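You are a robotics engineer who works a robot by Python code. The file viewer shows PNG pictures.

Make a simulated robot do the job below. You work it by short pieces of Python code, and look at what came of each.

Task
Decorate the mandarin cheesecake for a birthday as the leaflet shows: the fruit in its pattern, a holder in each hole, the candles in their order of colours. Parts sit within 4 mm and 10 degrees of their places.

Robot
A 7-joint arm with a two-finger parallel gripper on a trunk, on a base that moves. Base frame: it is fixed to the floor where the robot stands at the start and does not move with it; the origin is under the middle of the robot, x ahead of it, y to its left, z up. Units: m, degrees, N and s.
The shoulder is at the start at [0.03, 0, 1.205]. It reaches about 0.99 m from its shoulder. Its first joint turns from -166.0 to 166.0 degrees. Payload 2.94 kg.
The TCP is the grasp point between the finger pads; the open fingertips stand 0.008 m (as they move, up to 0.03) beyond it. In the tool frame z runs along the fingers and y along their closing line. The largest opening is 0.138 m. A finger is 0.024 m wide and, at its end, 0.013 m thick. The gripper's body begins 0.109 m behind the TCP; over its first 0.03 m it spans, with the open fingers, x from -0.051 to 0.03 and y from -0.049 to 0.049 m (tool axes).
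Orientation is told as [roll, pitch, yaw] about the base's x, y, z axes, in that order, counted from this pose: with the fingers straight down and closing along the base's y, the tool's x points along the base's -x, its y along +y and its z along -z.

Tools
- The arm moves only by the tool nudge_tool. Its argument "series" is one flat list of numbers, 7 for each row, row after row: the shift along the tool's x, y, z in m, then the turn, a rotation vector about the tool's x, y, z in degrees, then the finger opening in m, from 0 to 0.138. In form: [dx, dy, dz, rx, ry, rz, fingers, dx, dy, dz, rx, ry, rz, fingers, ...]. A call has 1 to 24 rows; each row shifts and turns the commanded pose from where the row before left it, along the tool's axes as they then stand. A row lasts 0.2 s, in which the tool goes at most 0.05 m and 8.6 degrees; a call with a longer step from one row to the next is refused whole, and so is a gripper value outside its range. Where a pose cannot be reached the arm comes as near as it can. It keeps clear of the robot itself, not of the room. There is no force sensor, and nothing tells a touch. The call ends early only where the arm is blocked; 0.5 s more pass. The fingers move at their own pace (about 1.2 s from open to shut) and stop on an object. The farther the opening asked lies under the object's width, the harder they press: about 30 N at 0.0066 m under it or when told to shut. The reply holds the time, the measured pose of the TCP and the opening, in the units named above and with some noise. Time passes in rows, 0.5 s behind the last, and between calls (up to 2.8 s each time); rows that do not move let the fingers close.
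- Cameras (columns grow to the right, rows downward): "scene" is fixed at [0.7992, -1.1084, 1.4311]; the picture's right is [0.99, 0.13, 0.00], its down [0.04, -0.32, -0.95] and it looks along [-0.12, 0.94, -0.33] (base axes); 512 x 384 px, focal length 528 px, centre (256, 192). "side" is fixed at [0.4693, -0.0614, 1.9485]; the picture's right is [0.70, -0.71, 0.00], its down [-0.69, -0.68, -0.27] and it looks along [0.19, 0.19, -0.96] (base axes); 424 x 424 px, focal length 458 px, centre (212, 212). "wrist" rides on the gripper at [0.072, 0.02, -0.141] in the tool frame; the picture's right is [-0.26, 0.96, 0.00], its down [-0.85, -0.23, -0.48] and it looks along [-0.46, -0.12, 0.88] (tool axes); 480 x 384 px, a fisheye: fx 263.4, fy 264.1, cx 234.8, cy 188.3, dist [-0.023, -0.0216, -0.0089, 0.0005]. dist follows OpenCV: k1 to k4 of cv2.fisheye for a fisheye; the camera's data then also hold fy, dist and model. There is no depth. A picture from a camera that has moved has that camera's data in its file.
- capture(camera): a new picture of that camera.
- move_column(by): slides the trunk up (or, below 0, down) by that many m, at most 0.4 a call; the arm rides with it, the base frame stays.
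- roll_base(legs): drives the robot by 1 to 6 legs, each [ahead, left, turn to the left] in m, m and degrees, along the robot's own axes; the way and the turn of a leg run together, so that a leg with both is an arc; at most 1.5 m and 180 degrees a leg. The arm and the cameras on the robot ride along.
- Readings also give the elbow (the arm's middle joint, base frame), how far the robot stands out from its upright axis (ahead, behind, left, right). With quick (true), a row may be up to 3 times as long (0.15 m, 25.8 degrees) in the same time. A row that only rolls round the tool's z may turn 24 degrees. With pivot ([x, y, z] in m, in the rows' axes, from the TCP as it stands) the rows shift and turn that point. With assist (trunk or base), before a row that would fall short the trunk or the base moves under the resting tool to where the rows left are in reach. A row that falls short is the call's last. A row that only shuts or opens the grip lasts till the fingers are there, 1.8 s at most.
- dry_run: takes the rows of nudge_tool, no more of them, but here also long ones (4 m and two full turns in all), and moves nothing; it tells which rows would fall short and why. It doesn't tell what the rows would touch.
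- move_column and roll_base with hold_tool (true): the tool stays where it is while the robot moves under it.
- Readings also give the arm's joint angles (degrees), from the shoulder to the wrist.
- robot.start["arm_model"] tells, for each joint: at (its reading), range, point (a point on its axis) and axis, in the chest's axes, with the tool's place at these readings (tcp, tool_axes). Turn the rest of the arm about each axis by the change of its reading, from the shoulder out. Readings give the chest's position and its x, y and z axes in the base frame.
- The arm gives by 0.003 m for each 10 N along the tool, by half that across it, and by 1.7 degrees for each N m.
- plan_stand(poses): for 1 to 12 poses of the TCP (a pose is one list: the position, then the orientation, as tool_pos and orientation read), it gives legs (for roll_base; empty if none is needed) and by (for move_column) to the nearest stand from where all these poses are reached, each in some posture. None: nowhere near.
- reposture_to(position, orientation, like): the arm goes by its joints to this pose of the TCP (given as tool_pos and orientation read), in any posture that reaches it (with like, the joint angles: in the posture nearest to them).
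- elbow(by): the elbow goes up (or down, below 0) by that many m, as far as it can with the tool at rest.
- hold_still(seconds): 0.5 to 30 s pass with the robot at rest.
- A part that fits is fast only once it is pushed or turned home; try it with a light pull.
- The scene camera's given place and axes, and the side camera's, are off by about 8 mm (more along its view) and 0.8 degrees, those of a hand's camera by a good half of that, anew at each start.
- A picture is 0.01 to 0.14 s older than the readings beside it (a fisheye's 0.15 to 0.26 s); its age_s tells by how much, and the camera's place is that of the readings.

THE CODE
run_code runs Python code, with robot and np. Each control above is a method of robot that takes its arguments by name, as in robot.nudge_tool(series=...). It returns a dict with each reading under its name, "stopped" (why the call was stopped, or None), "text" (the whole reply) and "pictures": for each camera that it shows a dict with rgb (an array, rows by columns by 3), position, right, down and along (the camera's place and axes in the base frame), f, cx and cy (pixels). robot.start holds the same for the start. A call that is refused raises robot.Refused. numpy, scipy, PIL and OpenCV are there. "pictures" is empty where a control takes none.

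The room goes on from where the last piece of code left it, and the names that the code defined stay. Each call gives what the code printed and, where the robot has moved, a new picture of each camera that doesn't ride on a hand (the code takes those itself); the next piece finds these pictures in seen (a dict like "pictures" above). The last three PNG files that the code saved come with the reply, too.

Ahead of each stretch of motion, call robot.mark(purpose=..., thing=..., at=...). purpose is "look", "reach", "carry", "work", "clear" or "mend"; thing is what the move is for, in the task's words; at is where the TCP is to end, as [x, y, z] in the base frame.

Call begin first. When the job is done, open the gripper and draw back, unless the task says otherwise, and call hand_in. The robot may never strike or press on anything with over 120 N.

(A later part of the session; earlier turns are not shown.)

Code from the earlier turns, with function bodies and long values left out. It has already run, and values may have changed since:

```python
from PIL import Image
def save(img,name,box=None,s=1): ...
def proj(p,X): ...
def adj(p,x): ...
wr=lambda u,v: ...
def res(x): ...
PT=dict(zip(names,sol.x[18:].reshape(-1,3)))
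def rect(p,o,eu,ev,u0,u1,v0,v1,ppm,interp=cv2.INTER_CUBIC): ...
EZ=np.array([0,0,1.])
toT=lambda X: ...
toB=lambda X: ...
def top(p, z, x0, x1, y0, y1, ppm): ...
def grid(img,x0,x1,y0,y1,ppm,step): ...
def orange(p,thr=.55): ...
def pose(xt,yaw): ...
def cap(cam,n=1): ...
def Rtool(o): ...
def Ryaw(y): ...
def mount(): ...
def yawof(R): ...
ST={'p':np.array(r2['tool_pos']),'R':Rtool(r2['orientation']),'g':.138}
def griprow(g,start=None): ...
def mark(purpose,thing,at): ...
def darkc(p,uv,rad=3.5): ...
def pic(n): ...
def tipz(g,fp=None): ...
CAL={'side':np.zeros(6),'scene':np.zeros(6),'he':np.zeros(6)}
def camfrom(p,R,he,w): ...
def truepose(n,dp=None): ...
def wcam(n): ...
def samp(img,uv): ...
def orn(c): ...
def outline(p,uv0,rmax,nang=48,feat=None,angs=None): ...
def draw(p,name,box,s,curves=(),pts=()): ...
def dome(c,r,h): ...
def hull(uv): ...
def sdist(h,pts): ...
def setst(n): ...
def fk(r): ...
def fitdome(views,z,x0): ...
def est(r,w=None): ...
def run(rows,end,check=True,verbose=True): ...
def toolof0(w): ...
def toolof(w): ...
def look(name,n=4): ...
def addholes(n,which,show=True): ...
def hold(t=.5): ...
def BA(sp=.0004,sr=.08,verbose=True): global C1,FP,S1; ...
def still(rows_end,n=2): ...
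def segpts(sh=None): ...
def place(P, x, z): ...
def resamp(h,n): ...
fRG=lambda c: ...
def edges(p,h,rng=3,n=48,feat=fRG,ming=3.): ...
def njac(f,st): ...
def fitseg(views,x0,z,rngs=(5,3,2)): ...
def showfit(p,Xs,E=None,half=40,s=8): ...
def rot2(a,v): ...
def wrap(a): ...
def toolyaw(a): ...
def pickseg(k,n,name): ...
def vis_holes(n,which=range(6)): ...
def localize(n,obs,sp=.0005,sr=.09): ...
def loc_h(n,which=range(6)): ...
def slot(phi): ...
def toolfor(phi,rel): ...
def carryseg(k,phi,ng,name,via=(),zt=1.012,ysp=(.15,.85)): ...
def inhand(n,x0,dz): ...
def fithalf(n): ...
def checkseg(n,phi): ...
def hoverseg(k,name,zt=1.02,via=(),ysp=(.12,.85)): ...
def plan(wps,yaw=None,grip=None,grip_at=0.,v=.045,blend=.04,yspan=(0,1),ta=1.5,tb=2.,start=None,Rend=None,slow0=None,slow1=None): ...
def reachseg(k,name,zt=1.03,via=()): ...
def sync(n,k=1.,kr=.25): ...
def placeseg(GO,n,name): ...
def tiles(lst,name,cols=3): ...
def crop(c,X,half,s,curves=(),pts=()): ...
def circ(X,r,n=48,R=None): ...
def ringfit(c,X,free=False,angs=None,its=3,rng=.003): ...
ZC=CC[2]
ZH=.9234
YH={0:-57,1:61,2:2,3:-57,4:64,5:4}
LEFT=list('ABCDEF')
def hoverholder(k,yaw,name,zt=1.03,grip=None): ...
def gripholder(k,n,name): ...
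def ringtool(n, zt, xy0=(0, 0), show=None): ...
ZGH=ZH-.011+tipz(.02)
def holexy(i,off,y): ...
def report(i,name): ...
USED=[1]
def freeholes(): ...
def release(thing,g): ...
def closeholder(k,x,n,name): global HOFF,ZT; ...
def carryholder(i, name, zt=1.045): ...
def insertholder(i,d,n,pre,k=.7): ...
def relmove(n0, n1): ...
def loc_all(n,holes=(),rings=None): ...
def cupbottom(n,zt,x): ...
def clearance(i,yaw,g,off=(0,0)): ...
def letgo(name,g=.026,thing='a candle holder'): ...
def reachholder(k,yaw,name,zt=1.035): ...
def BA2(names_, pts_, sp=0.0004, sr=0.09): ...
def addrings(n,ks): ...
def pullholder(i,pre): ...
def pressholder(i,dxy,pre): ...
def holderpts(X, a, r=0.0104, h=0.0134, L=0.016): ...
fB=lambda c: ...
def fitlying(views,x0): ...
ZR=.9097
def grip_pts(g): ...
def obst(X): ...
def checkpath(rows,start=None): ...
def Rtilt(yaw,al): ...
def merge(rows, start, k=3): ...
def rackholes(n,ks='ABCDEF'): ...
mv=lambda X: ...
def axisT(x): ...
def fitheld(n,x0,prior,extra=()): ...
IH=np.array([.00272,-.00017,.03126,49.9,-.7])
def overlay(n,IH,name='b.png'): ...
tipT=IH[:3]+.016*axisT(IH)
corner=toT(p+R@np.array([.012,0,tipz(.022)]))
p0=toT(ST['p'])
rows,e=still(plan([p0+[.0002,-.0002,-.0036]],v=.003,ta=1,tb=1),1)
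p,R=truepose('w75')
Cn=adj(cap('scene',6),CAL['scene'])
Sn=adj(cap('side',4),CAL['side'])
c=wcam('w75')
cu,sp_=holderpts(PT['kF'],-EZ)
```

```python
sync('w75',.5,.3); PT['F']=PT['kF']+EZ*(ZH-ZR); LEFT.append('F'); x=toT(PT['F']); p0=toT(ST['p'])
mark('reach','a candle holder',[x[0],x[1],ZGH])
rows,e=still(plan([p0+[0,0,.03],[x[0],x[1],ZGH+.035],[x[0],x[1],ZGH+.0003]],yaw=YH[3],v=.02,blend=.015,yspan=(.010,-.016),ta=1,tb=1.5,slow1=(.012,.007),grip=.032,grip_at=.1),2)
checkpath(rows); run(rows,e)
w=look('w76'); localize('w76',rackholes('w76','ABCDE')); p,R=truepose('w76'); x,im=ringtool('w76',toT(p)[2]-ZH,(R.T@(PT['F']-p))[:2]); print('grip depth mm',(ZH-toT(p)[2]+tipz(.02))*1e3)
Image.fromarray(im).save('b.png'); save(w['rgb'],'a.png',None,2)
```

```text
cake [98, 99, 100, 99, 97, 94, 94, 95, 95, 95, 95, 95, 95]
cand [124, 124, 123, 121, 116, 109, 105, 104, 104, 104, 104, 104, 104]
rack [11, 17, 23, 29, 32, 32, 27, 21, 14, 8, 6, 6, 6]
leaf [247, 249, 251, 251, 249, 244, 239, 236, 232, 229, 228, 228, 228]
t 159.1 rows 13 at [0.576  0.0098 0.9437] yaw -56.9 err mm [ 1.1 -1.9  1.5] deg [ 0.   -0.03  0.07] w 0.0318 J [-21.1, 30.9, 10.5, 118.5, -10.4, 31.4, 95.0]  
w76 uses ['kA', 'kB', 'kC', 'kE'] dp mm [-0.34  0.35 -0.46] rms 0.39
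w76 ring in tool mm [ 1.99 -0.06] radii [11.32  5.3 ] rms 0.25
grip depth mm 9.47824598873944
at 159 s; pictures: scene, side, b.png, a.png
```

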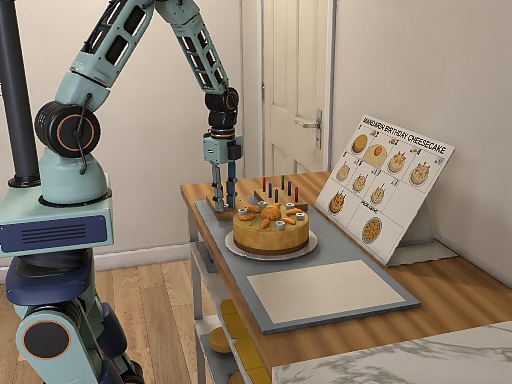

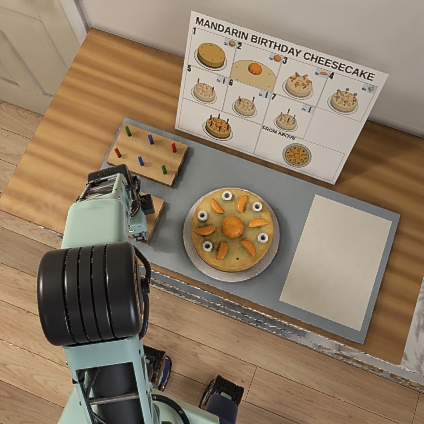

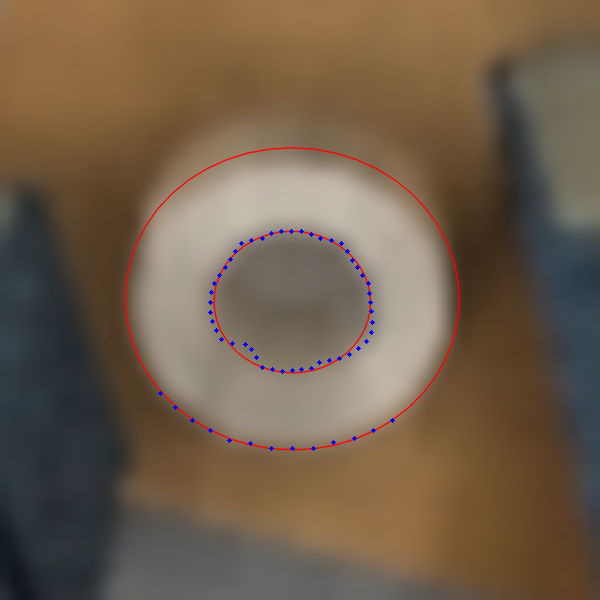

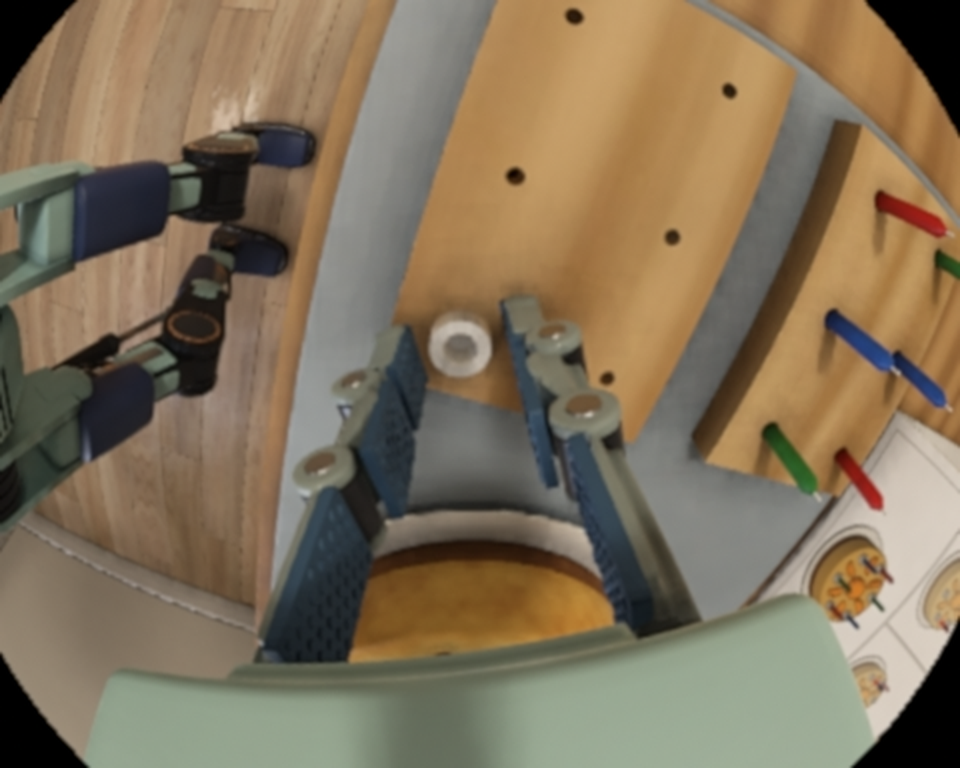

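```python
sync('w76',.8,.3); sh=np.array([.0012,-.0003,.0012]); e=dict(ST); e['p']=ST['p']+ST['R']@sh
r2_,e=griprow(.012,e); run([list(sh)+[0,0,0,ST['g']]]+r2_,e); LEFT.remove('F')
w=look('w77'); localize('w77',rackholes('w77','ABCDE')); p,R=truepose('w77'); ZT=toT(p)[2]-ZH; HOFF,im=ringtool('w77',ZT,[.0003,.0003]); print(ZT); Image.fromarray(im).save('c.png')
assert .018<w['g']<.0225
HOFF=np.array([np.clip(HOFF[0],-.0015,.001),.0003])
d=carryholder(3,'w78')
```

```text
t 160.4 rows 2 at [0.5762 0.0112 0.9427] yaw -57.0 err mm [ 1.3 -0.3  0.7] deg [ 0.01 -0.03  0.  ] w 0.0191 J [-21.3, 31.0, 10.5, 118.5, -10.4, 31.3, 95.3]  
w77 uses ['kA', 'kB', 'kC', 'kE'] dp mm [-0.7   0.15 -0.45] rms 0.35
w77 ring in tool mm [0.05 0.31] radii [10.79  5.77] rms 0.17
0.019210723573093502
t 164.7 rows 20 at [ 0.5842 -0.2264  1.0107] yaw -57.0 err mm [ 0.4 -2.1 -0. ] deg [-0.    0.03 -0.  ] w 0.0191 J [6.5, 16.9, 2.9, 125.6, -1.4, 37.6, 53.5]  
w78 uses ['r1', 'r5', 'r0'] dp mm [0.23 0.07 0.26] rms 0.39
w78 ring in tool mm [-0.15  0.08] radii [10.64  5.71] rms 0.23
spike tip to hole mm [-0.41  1.92 -7.63] tilt [-0.03  0.01]
at 165 s; pictures: scene, side, c.png, b.png, a.png
```

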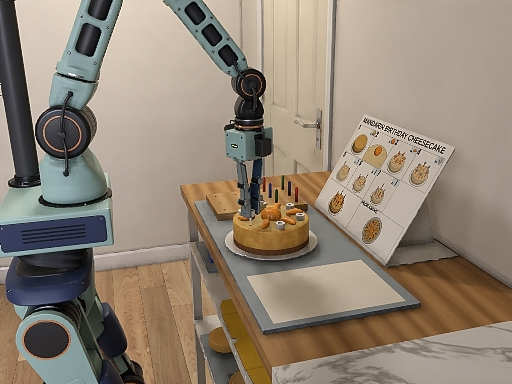

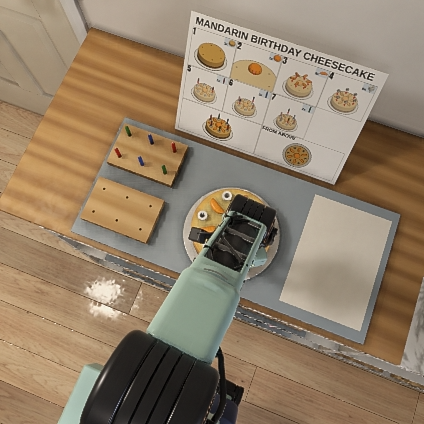

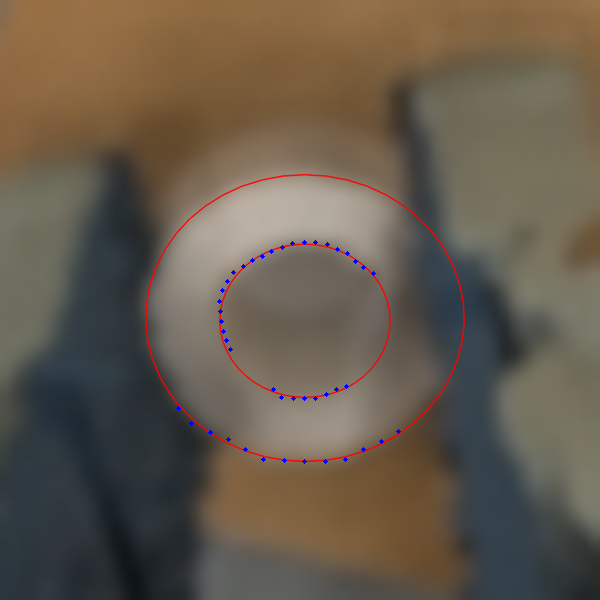

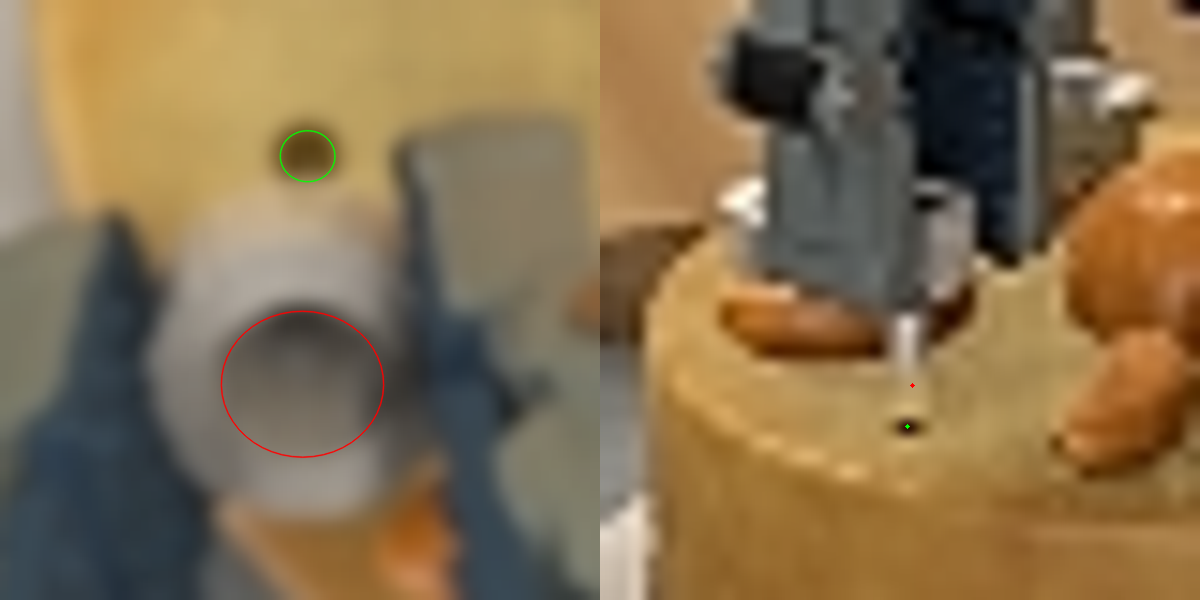

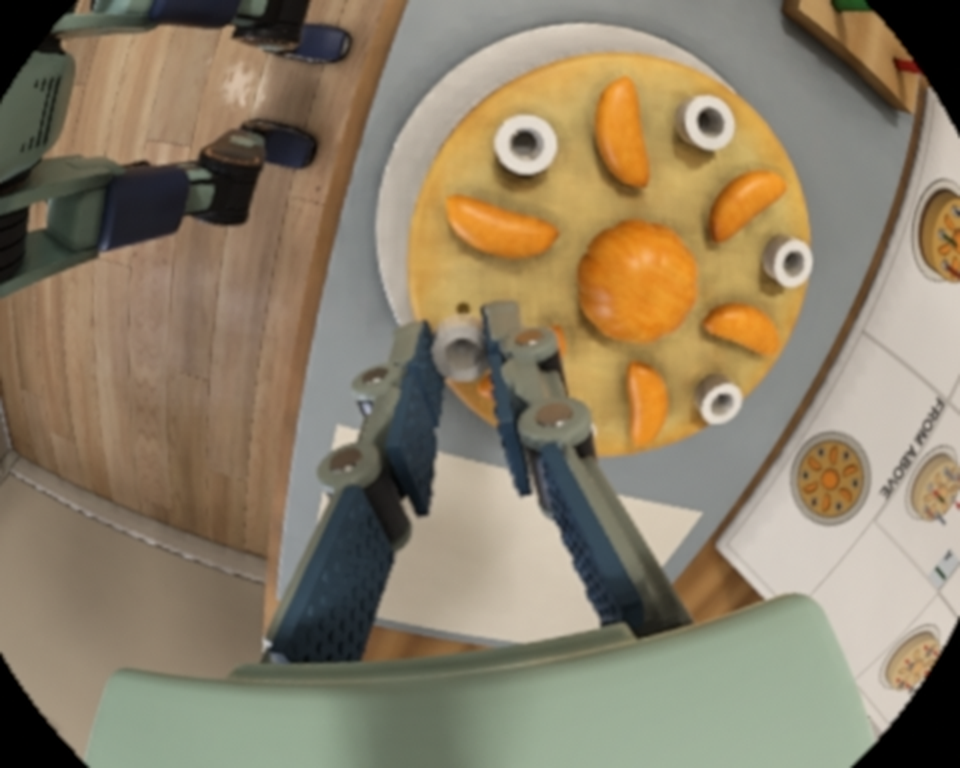

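```python
insertholder(3,np.array([-.0005,.0019,d[2]]),'w78','w79',k=.8)
```

```text
t 165.8 rows 5 at [ 0.5837 -0.2232  0.9985] yaw -57.0 err mm [-0.2  1.2 -0.2] deg [-0.   -0.    0.01] w 0.0191 J [8.1, 18.3, 5.2, 126.0, -2.8, 35.8, 55.2]  
w79a uses ['r1', 'r4', 'r5', 'r0'] dp mm [0.88 0.36 1.54] rms 0.56
w79a ring in tool mm [-0.18  0.15] radii [10.54  5.72] rms 0.17
spike tip to hole mm [-0.53 -1.13  3.27] tilt [0.03 0.02]
Traceback (most recent call last):
  File "code94", line 2, in <module>
    insertholder(3,np.array([-.0005,.0019,d[2]]),'w78','w79',k=.8)
    ~~~~~~~~~~~~^^^^^^^^^^^^^^^^^^^^^^^^^^^^^^^^^^^^^^^^^^^^^^^^^^
  File "code59", line 16, in insertholder
    assert d[2]>.0033 and np.linalg.norm(d[:2])<.0016, 'not in'
           ^^^^^^^^^^^^^^^^^^^^^^^^^^^^^^^^^^^^^^^^^^
AssertionError: not in
at 166 s; pictures: scene, side, b.png, a.png
```

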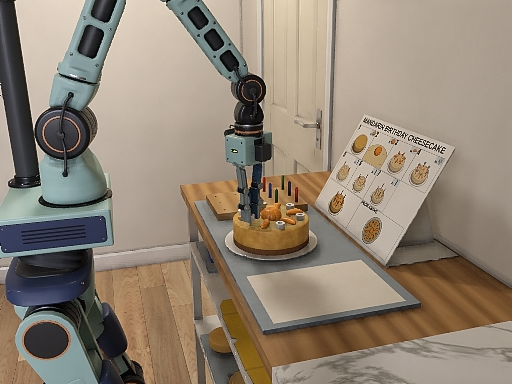

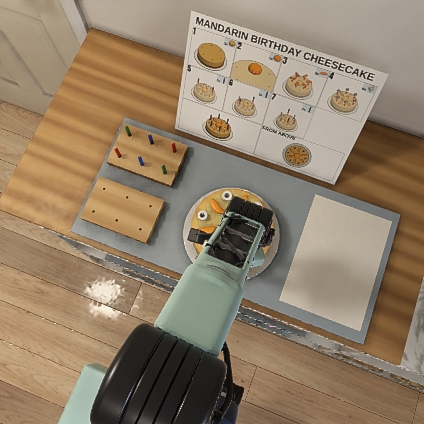

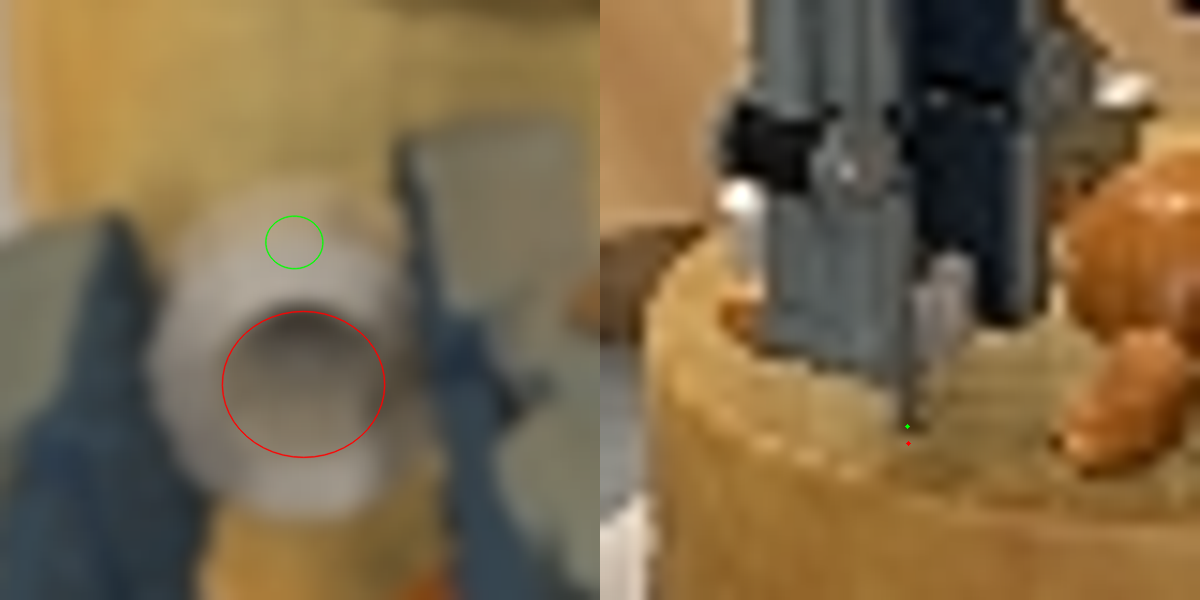

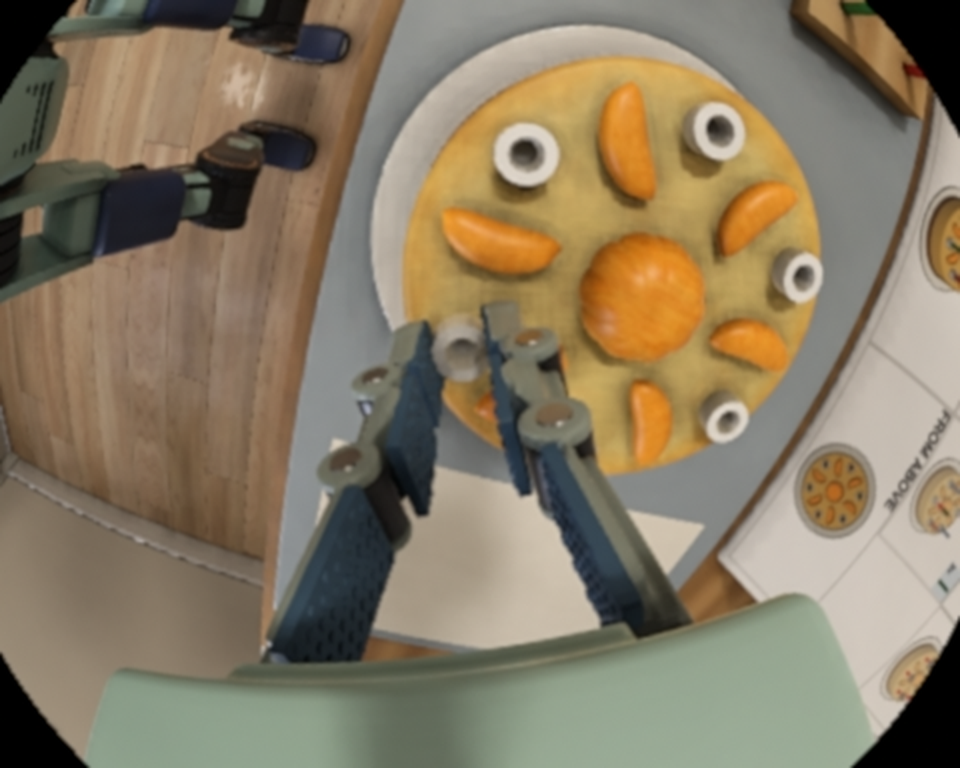

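```python
ST['p']=ST['p']+toB([0,.0012,0])
pressholder(3,[-.0002,-.001],'w79')
```

```text
t 167.1 rows 6 at [ 0.5843 -0.2253  0.9866] yaw -56.9 err mm [ 0.6 -1.   4.7] deg [ 0.03 -0.24  0.05] w 0.0191 J [8.1, 20.0, 5.0, 126.5, -3.0, 33.4, 55.1]  
w79b uses ['r1', 'r5', 'r0'] dp mm [-0.05  0.31  0.1 ] rms 0.57
w79b ring in tool mm [-0.16  0.16] radii [10.57  5.7 ] rms 0.21
spike tip to hole mm [-0.1   0.3  16.86] tilt [0.18 0.04]
above seat mm 0.09
t 168.0 rows 4 at [ 0.5836 -0.2236  0.9893] yaw -56.9 err mm [-0.1  0.7  0.4] deg [-0.05 -0.08  0.1 ] w 0.0191 J [8.0, 19.6, 5.0, 126.4, -3.0, 34.0, 55.1]  
w79c uses ['r1', 'r4', 'r5', 'r0'] dp mm [-0.23 -0.39 -0.2 ] rms 0.46
w79c ring in tool mm [-0.14  0.14] radii [10.58  5.69] rms 0.20
spike tip to hole mm [ 0.63 -0.12 14.29] tilt [-0.03 -0.04]
rose mm 2.57
w79b w79c 12 shift mm [-0.38  0.33  1.85] deg [-0.05  0.01  0.04] max px 1.18
at 168 s; pictures: scene, side, b.png, a.png
```

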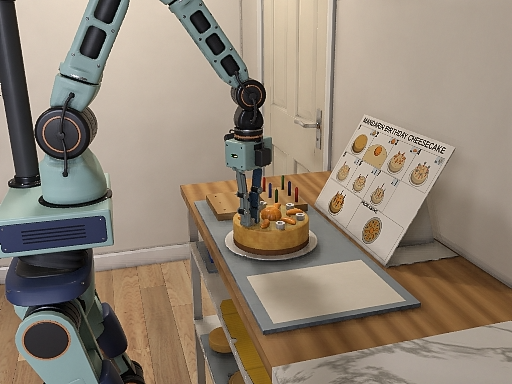

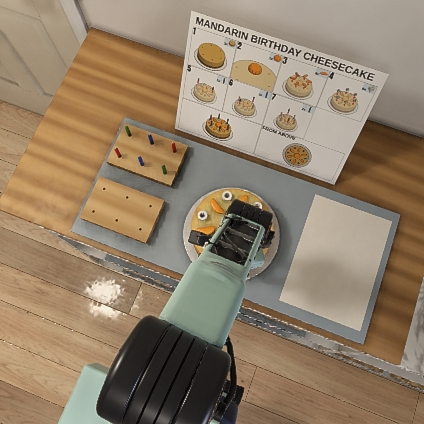

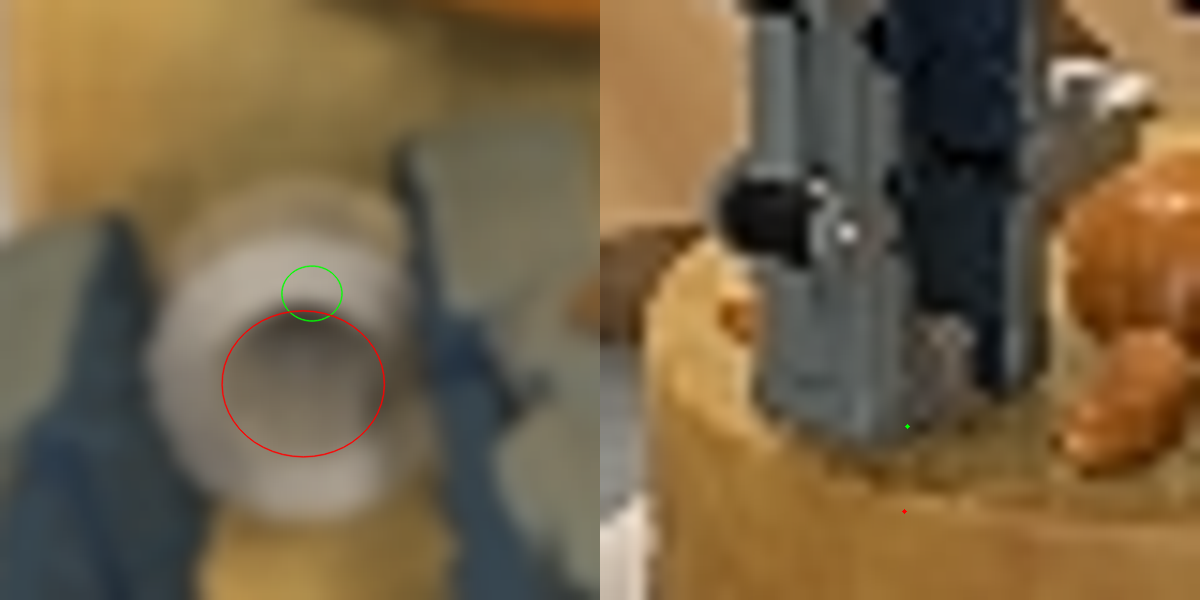

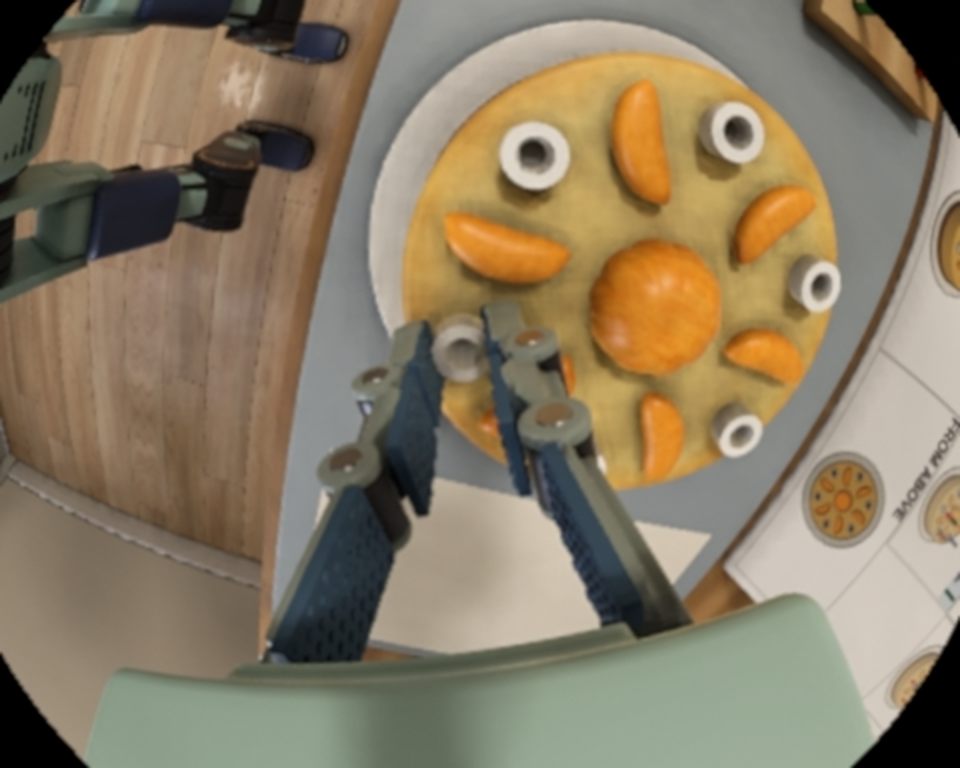

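```python
def redoholder(i,n,pre):
    USED.remove(i); sync(n,.5,.3); p0=toT(ST['p']); mark('mend','a candle holder',[p0[0],p0[1],ZC+.013+ZT])
    zc=ZC+ZT+.030
    rows,e=plan([[p0[0],p0[1],zc+.004]],v=.007,ta=1,tb=1); r2_,e=plan([[p0[0],p0[1],zc-.005]],v=.005,ta=1,tb=1,start=e)
    run(*still((rows+r2_,e),2)); look(pre+'a'); loc_all(pre+'a'); return report(i,pre+'a')
d=redoholder(3,'w79c','w80')
```

```text
t 169.9 rows 9 at [ 0.5829 -0.2235  0.9992] yaw -56.9 err mm [-0.5  0.6  0.5] deg [-0.05 -0.08  0.08] w 0.0191 J [8.0, 18.1, 5.0, 126.2, -2.7, 35.7, 54.9]  
w80a uses ['r1', 'r5', 'r0'] dp mm [ 0.28 -0.14  0.17] rms 0.54
w80a ring in tool mm [-0.21  0.16] radii [10.53  5.73] rms 0.20
spike tip to hole mm [ 0.56 -0.44  3.84] tilt [ 0.05 -0.06]
at 170 s; pictures: scene, side, b.png, a.png
```

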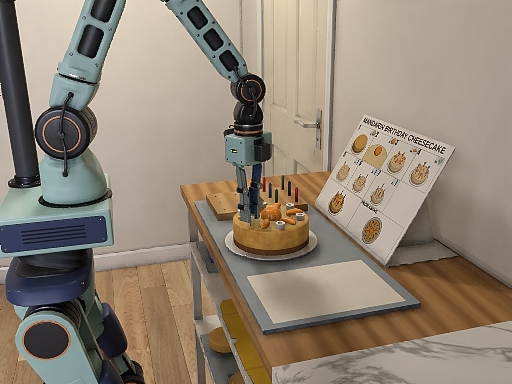

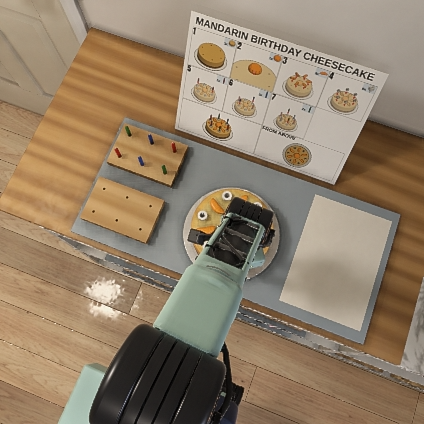

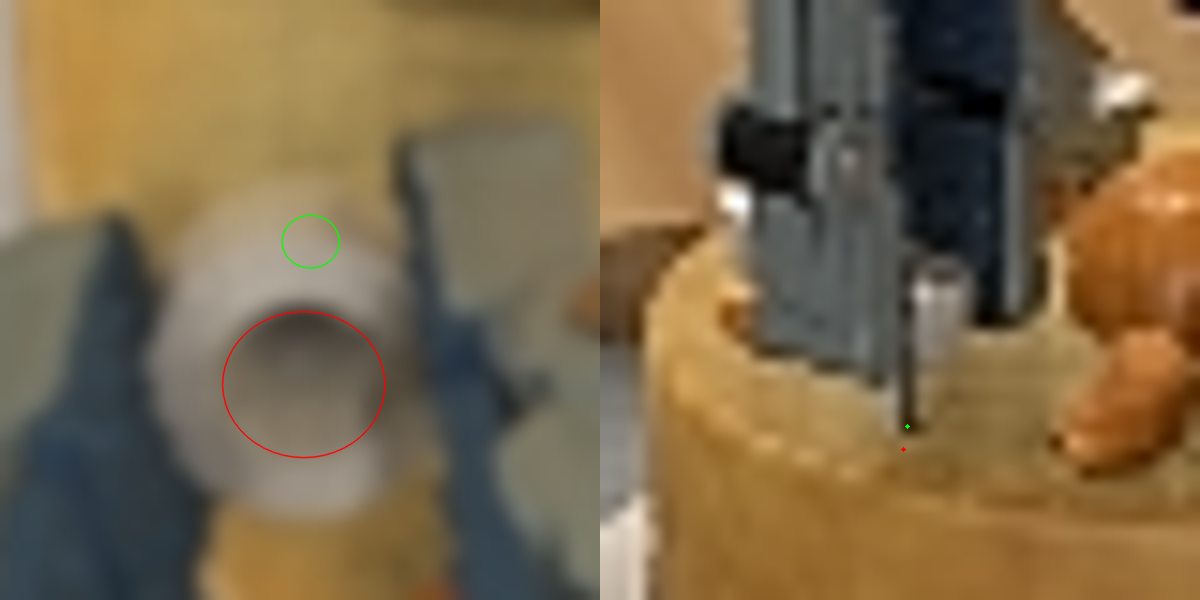

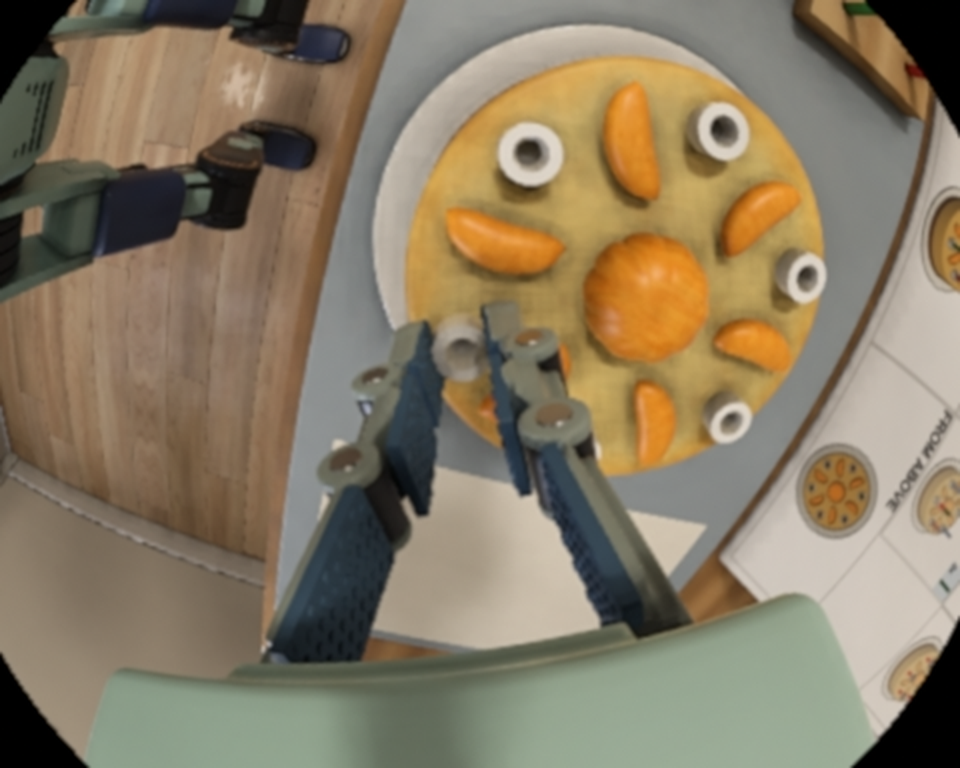

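```python
def pullholder(i,pre,amt=.0018):
    others=[j for j in freeholes() if j!=i]; z0=toT(truepose(pre+'b')[0])[2]
    p0=toT(ST['p']); run(*still(plan([[p0[0],p0[1],z0+amt]],v=.0035,ta=.6,tb=1),2))
    look(pre+'c'); loc_all(pre+'c',others); d=report(i,pre+'c'); print('rose mm %.2f'%((toT(truepose(pre+'c')[0])[2]-z0)*1e3)); m=relmove(pre+'b',pre+'c')
    USED.append(i); return m[2]
def pressholder(i,dxy,pre):
    others=[j for j in freeholes() if j!=i]; p0=toT(ST['p']); ZS=ZC+.013+ZT
    mark('work','a candle holder',[p0[0],p0[1],ZS])
    run(*still(plan([[p0[0]+dxy[0],p0[1]+dxy[1],ZS-.0055]],yaw=YH[i],v=.0045,ta=1,tb=1),2))
    look(pre+'b'); loc_all(pre+'b',others); d=report(i,pre+'b'); z0=toT(truepose(pre+'b')[0])[2]; print('above seat mm %.2f'%((z0-ZS)*1e3))
    assert -.0015<z0-ZS<.001,'not seated'
    return pullholder(i,pre)
sync('w80a',.8,.3); pressholder(3,[.0003,-.0002],'w80')
```

```text
t 171.4 rows 7 at [ 0.5836 -0.2237  0.9862] yaw -56.9 err mm [0.1 0.2 5. ] deg [-0.03 -0.22  0.07] w 0.0191 J [7.8, 20.1, 4.7, 126.5, -2.9, 33.4, 55.1]  
w80b uses ['r1', 'r5', 'r0'] dp mm [0.12 0.01 0.37] rms 0.51
w80b ring in tool mm [-0.16  0.09] radii [10.56  5.69] rms 0.19
spike tip to hole mm [ 0.23 -0.06 17.05] tilt [ 0.18 -0.01]
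above seat mm -0.10
t 172.5 rows 5 at [ 0.5837 -0.2243  0.9883] yaw -56.9 err mm [ 0.1 -0.4 -0.1] deg [-0.11 -0.3   0.08] w 0.0191 J [7.7, 19.5, 4.6, 126.7, -2.9, 33.6, 55.1]  
w80c uses ['r1', 'r4', 'r5', 'r0'] dp mm [-0.29 -0.08 -0.03] rms 0.59
w80c ring in tool mm [-0.2   0.15] radii [10.54  5.73] rms 0.21
spike tip to hole mm [ 0.4  -0.   15.11] tilt [ 0.23 -0.07]
rose mm 1.94
w80b w80c 12 shift mm [-0.04 -0.13  1.39] deg [ 0.02 -0.03  0.02] max px 1.29
at 173 s; pictures: scene, side, b.png, a.png
```

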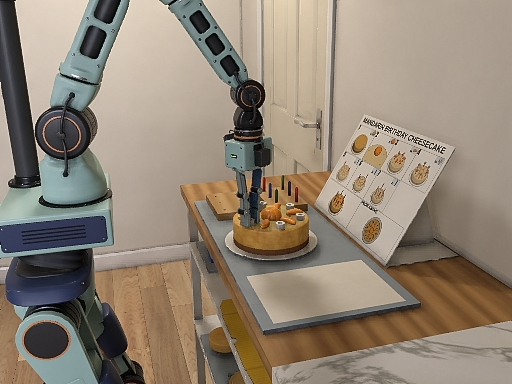

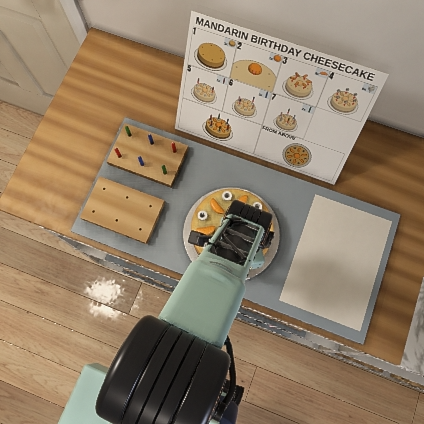

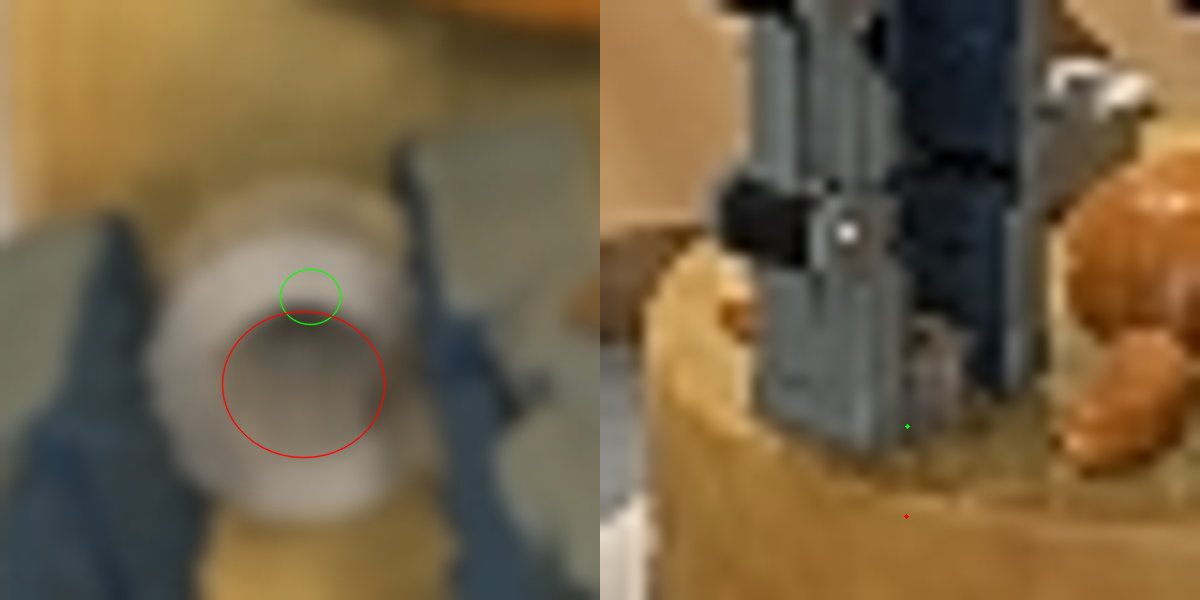

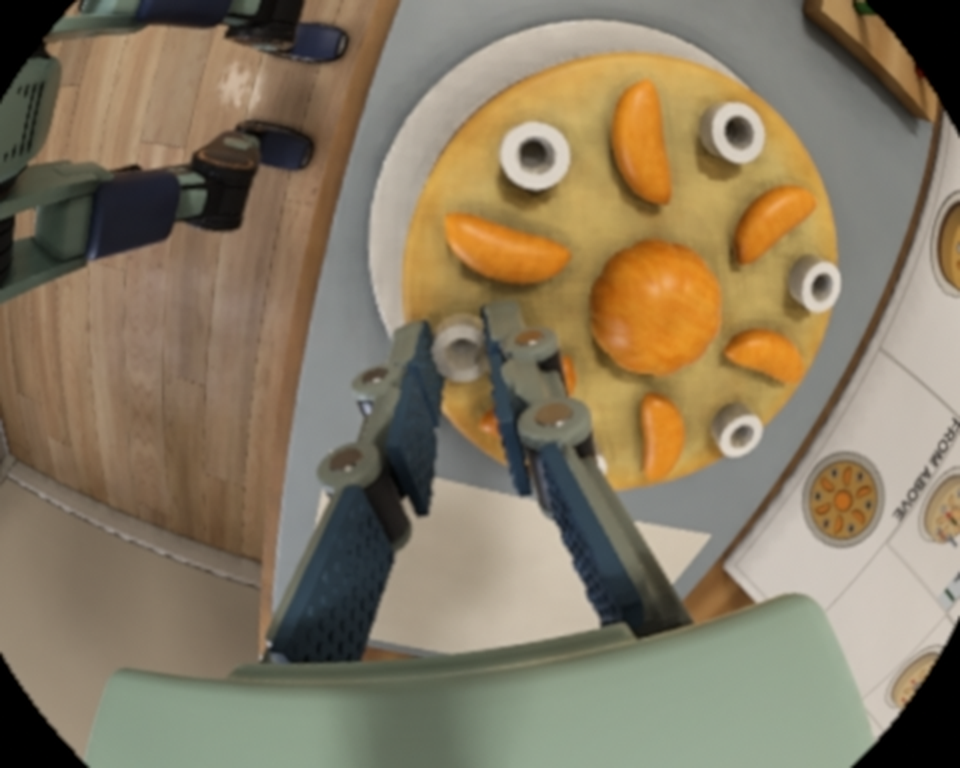

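```python
def redoholder(i,n,pre,up=.009):
    USED.remove(i); sync(n,.5,.3); p0=toT(ST['p']); mark('mend','a candle holder',[p0[0],p0[1],ZC+.013+ZT])
    zc=ZC+ZT+.030
    rows,e=plan([[p0[0],p0[1],zc+up]],v=.008,ta=1,tb=1.5); r2_,e=plan([[p0[0],p0[1],zc-.005]],v=.005,ta=1,tb=1,start=e)
    run(*still((rows+r2_,e),2)); look(pre+'a'); loc_all(pre+'a'); return report(i,pre+'a')
d=redoholder(3,'w80c','w81'); assert d[2]>.003 and np.linalg.norm(d[:2])<.0014
sync('w81a',.8,.3); p0=toT(ST['p']); ZS=ZC+.013+ZT
mark('work','a candle holder',[p0[0],p0[1],ZS])
run(*still(plan([[p0[0]+.6*d[0],p0[1]+.6*d[1],ZS-.0075]],yaw=YH[3],v=.004,ta=1,tb=1),2))
look('w81b'); loc_all('w81b'); d=report(3,'w81b'); relmove('w80b','w81b')
```

```text
t 174.8 rows 11 at [ 0.5828 -0.2243  0.9994] yaw -56.9 err mm [-0.6 -0.4  0.7] deg [-0.05 -0.07  0.1 ] w 0.0191 J [7.7, 18.1, 4.6, 126.3, -2.5, 35.6, 54.7]  
w81a uses ['r1', 'r4', 'r5', 'r0'] dp mm [ 0.18  0.17 -0.05] rms 0.49
w81a ring in tool mm [-0.19  0.06] radii [10.56  5.72] rms 0.18
spike tip to hole mm [ 1.19 -0.04  3.81] tilt [ 0.05 -0.05]
t 176.5 rows 8 at [ 0.5829 -0.2243  0.9863] yaw -57.0 err mm [-0.6 -0.3  7.1] deg [-0.06 -0.15  0.05] w 0.0191 J [7.5, 20.3, 4.3, 126.2, -2.7, 33.6, 54.9]  
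w81b uses ['r1', 'r5', 'r0'] dp mm [0.65 0.01 0.49] rms 0.59
w81b ring in tool mm [-0.11  0.12] radii [10.61  5.65] rms 0.21
spike tip to hole mm [ 0.19  0.09 16.97] tilt [ 0.13 -0.  ]
w80b w81b 12 shift mm [ 0.14 -0.01  0.23] deg [ 0.01  0.08 -0.05] max px 0.46
at 177 s; pictures: scene, side, b.png, a.png
```

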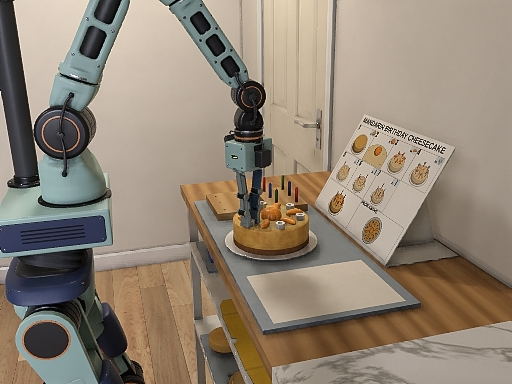

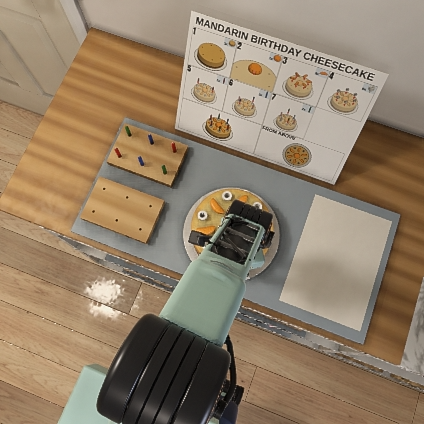

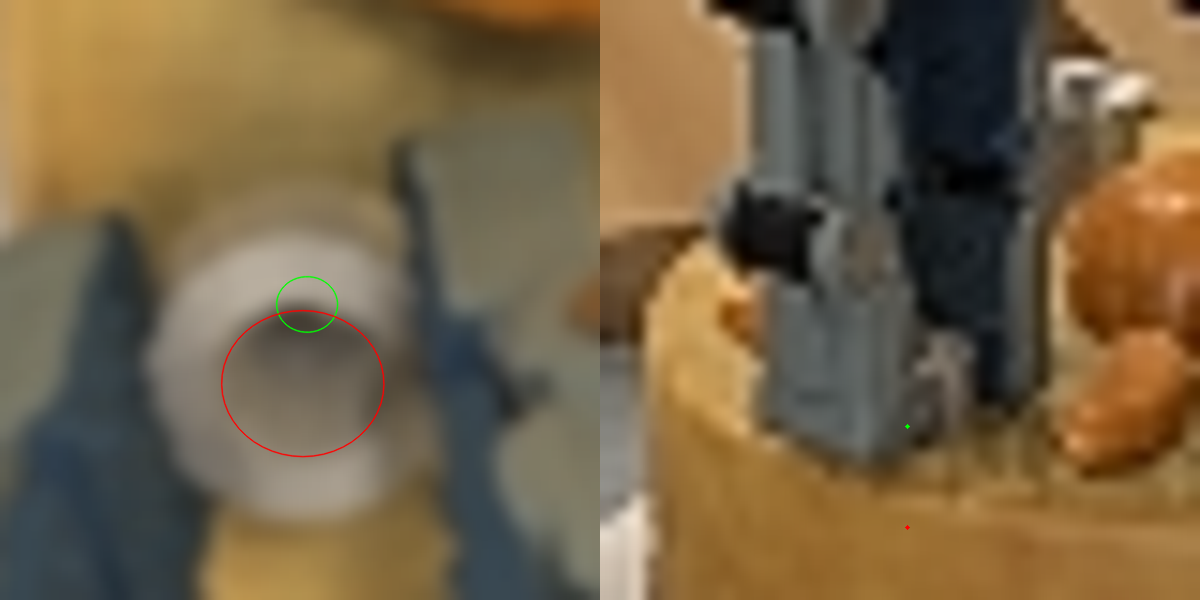

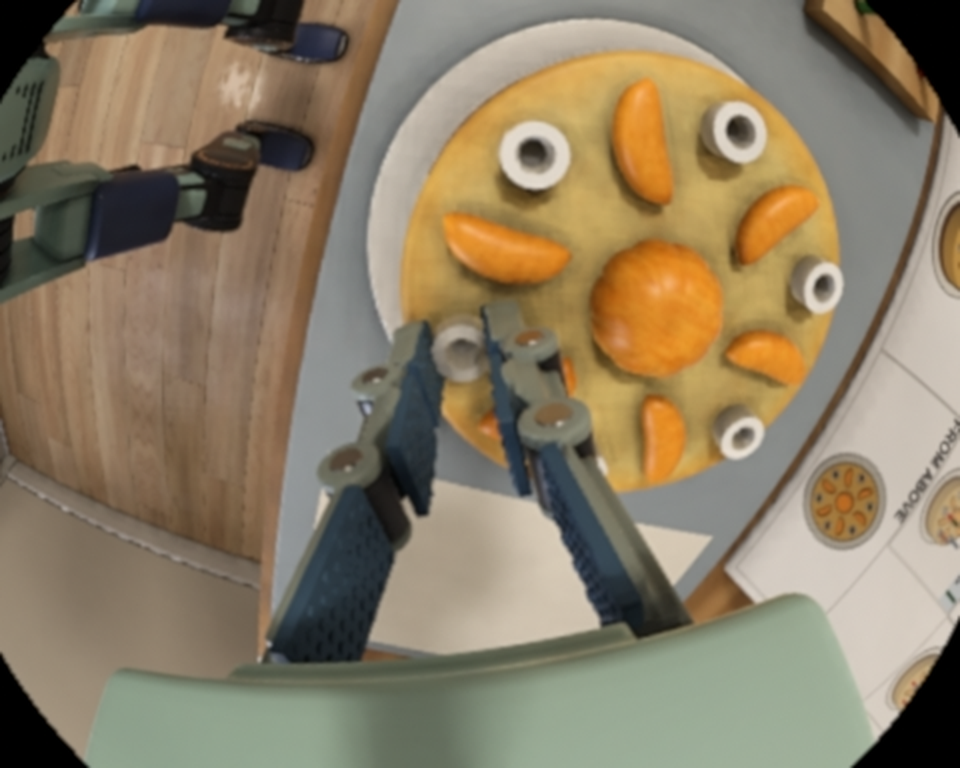

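```python
import inspect
m=pullholder(3,'w81',amt=.0015); print(m)
```

```text
t 177.8 rows 6 at [ 0.5848 -0.2251  0.9862] yaw -56.9 err mm [ 1.3 -1.1 -2. ] deg [-0.07 -0.14  0.1 ] w 0.0191 J [7.5, 20.0, 4.3, 126.4, -2.7, 33.6, 54.8]  
w81c uses ['r1', 'r5', 'r0'] dp mm [-0.18  0.4   0.08] rms 0.82
w81c ring in tool mm [-0.18  0.08] radii [10.58  5.75] rms 0.19
spike tip to hole mm [-0.7   0.64 17.13] tilt [ 0.07 -0.01]
rose mm -0.16
w81b w81c 12 shift mm [ 0.64 -0.22 -0.05] deg [-0.01  0.08 -0.03] max px 1.00
-0.05370461260523666
at 178 s; pictures: scene, side, b.png, a.png
```

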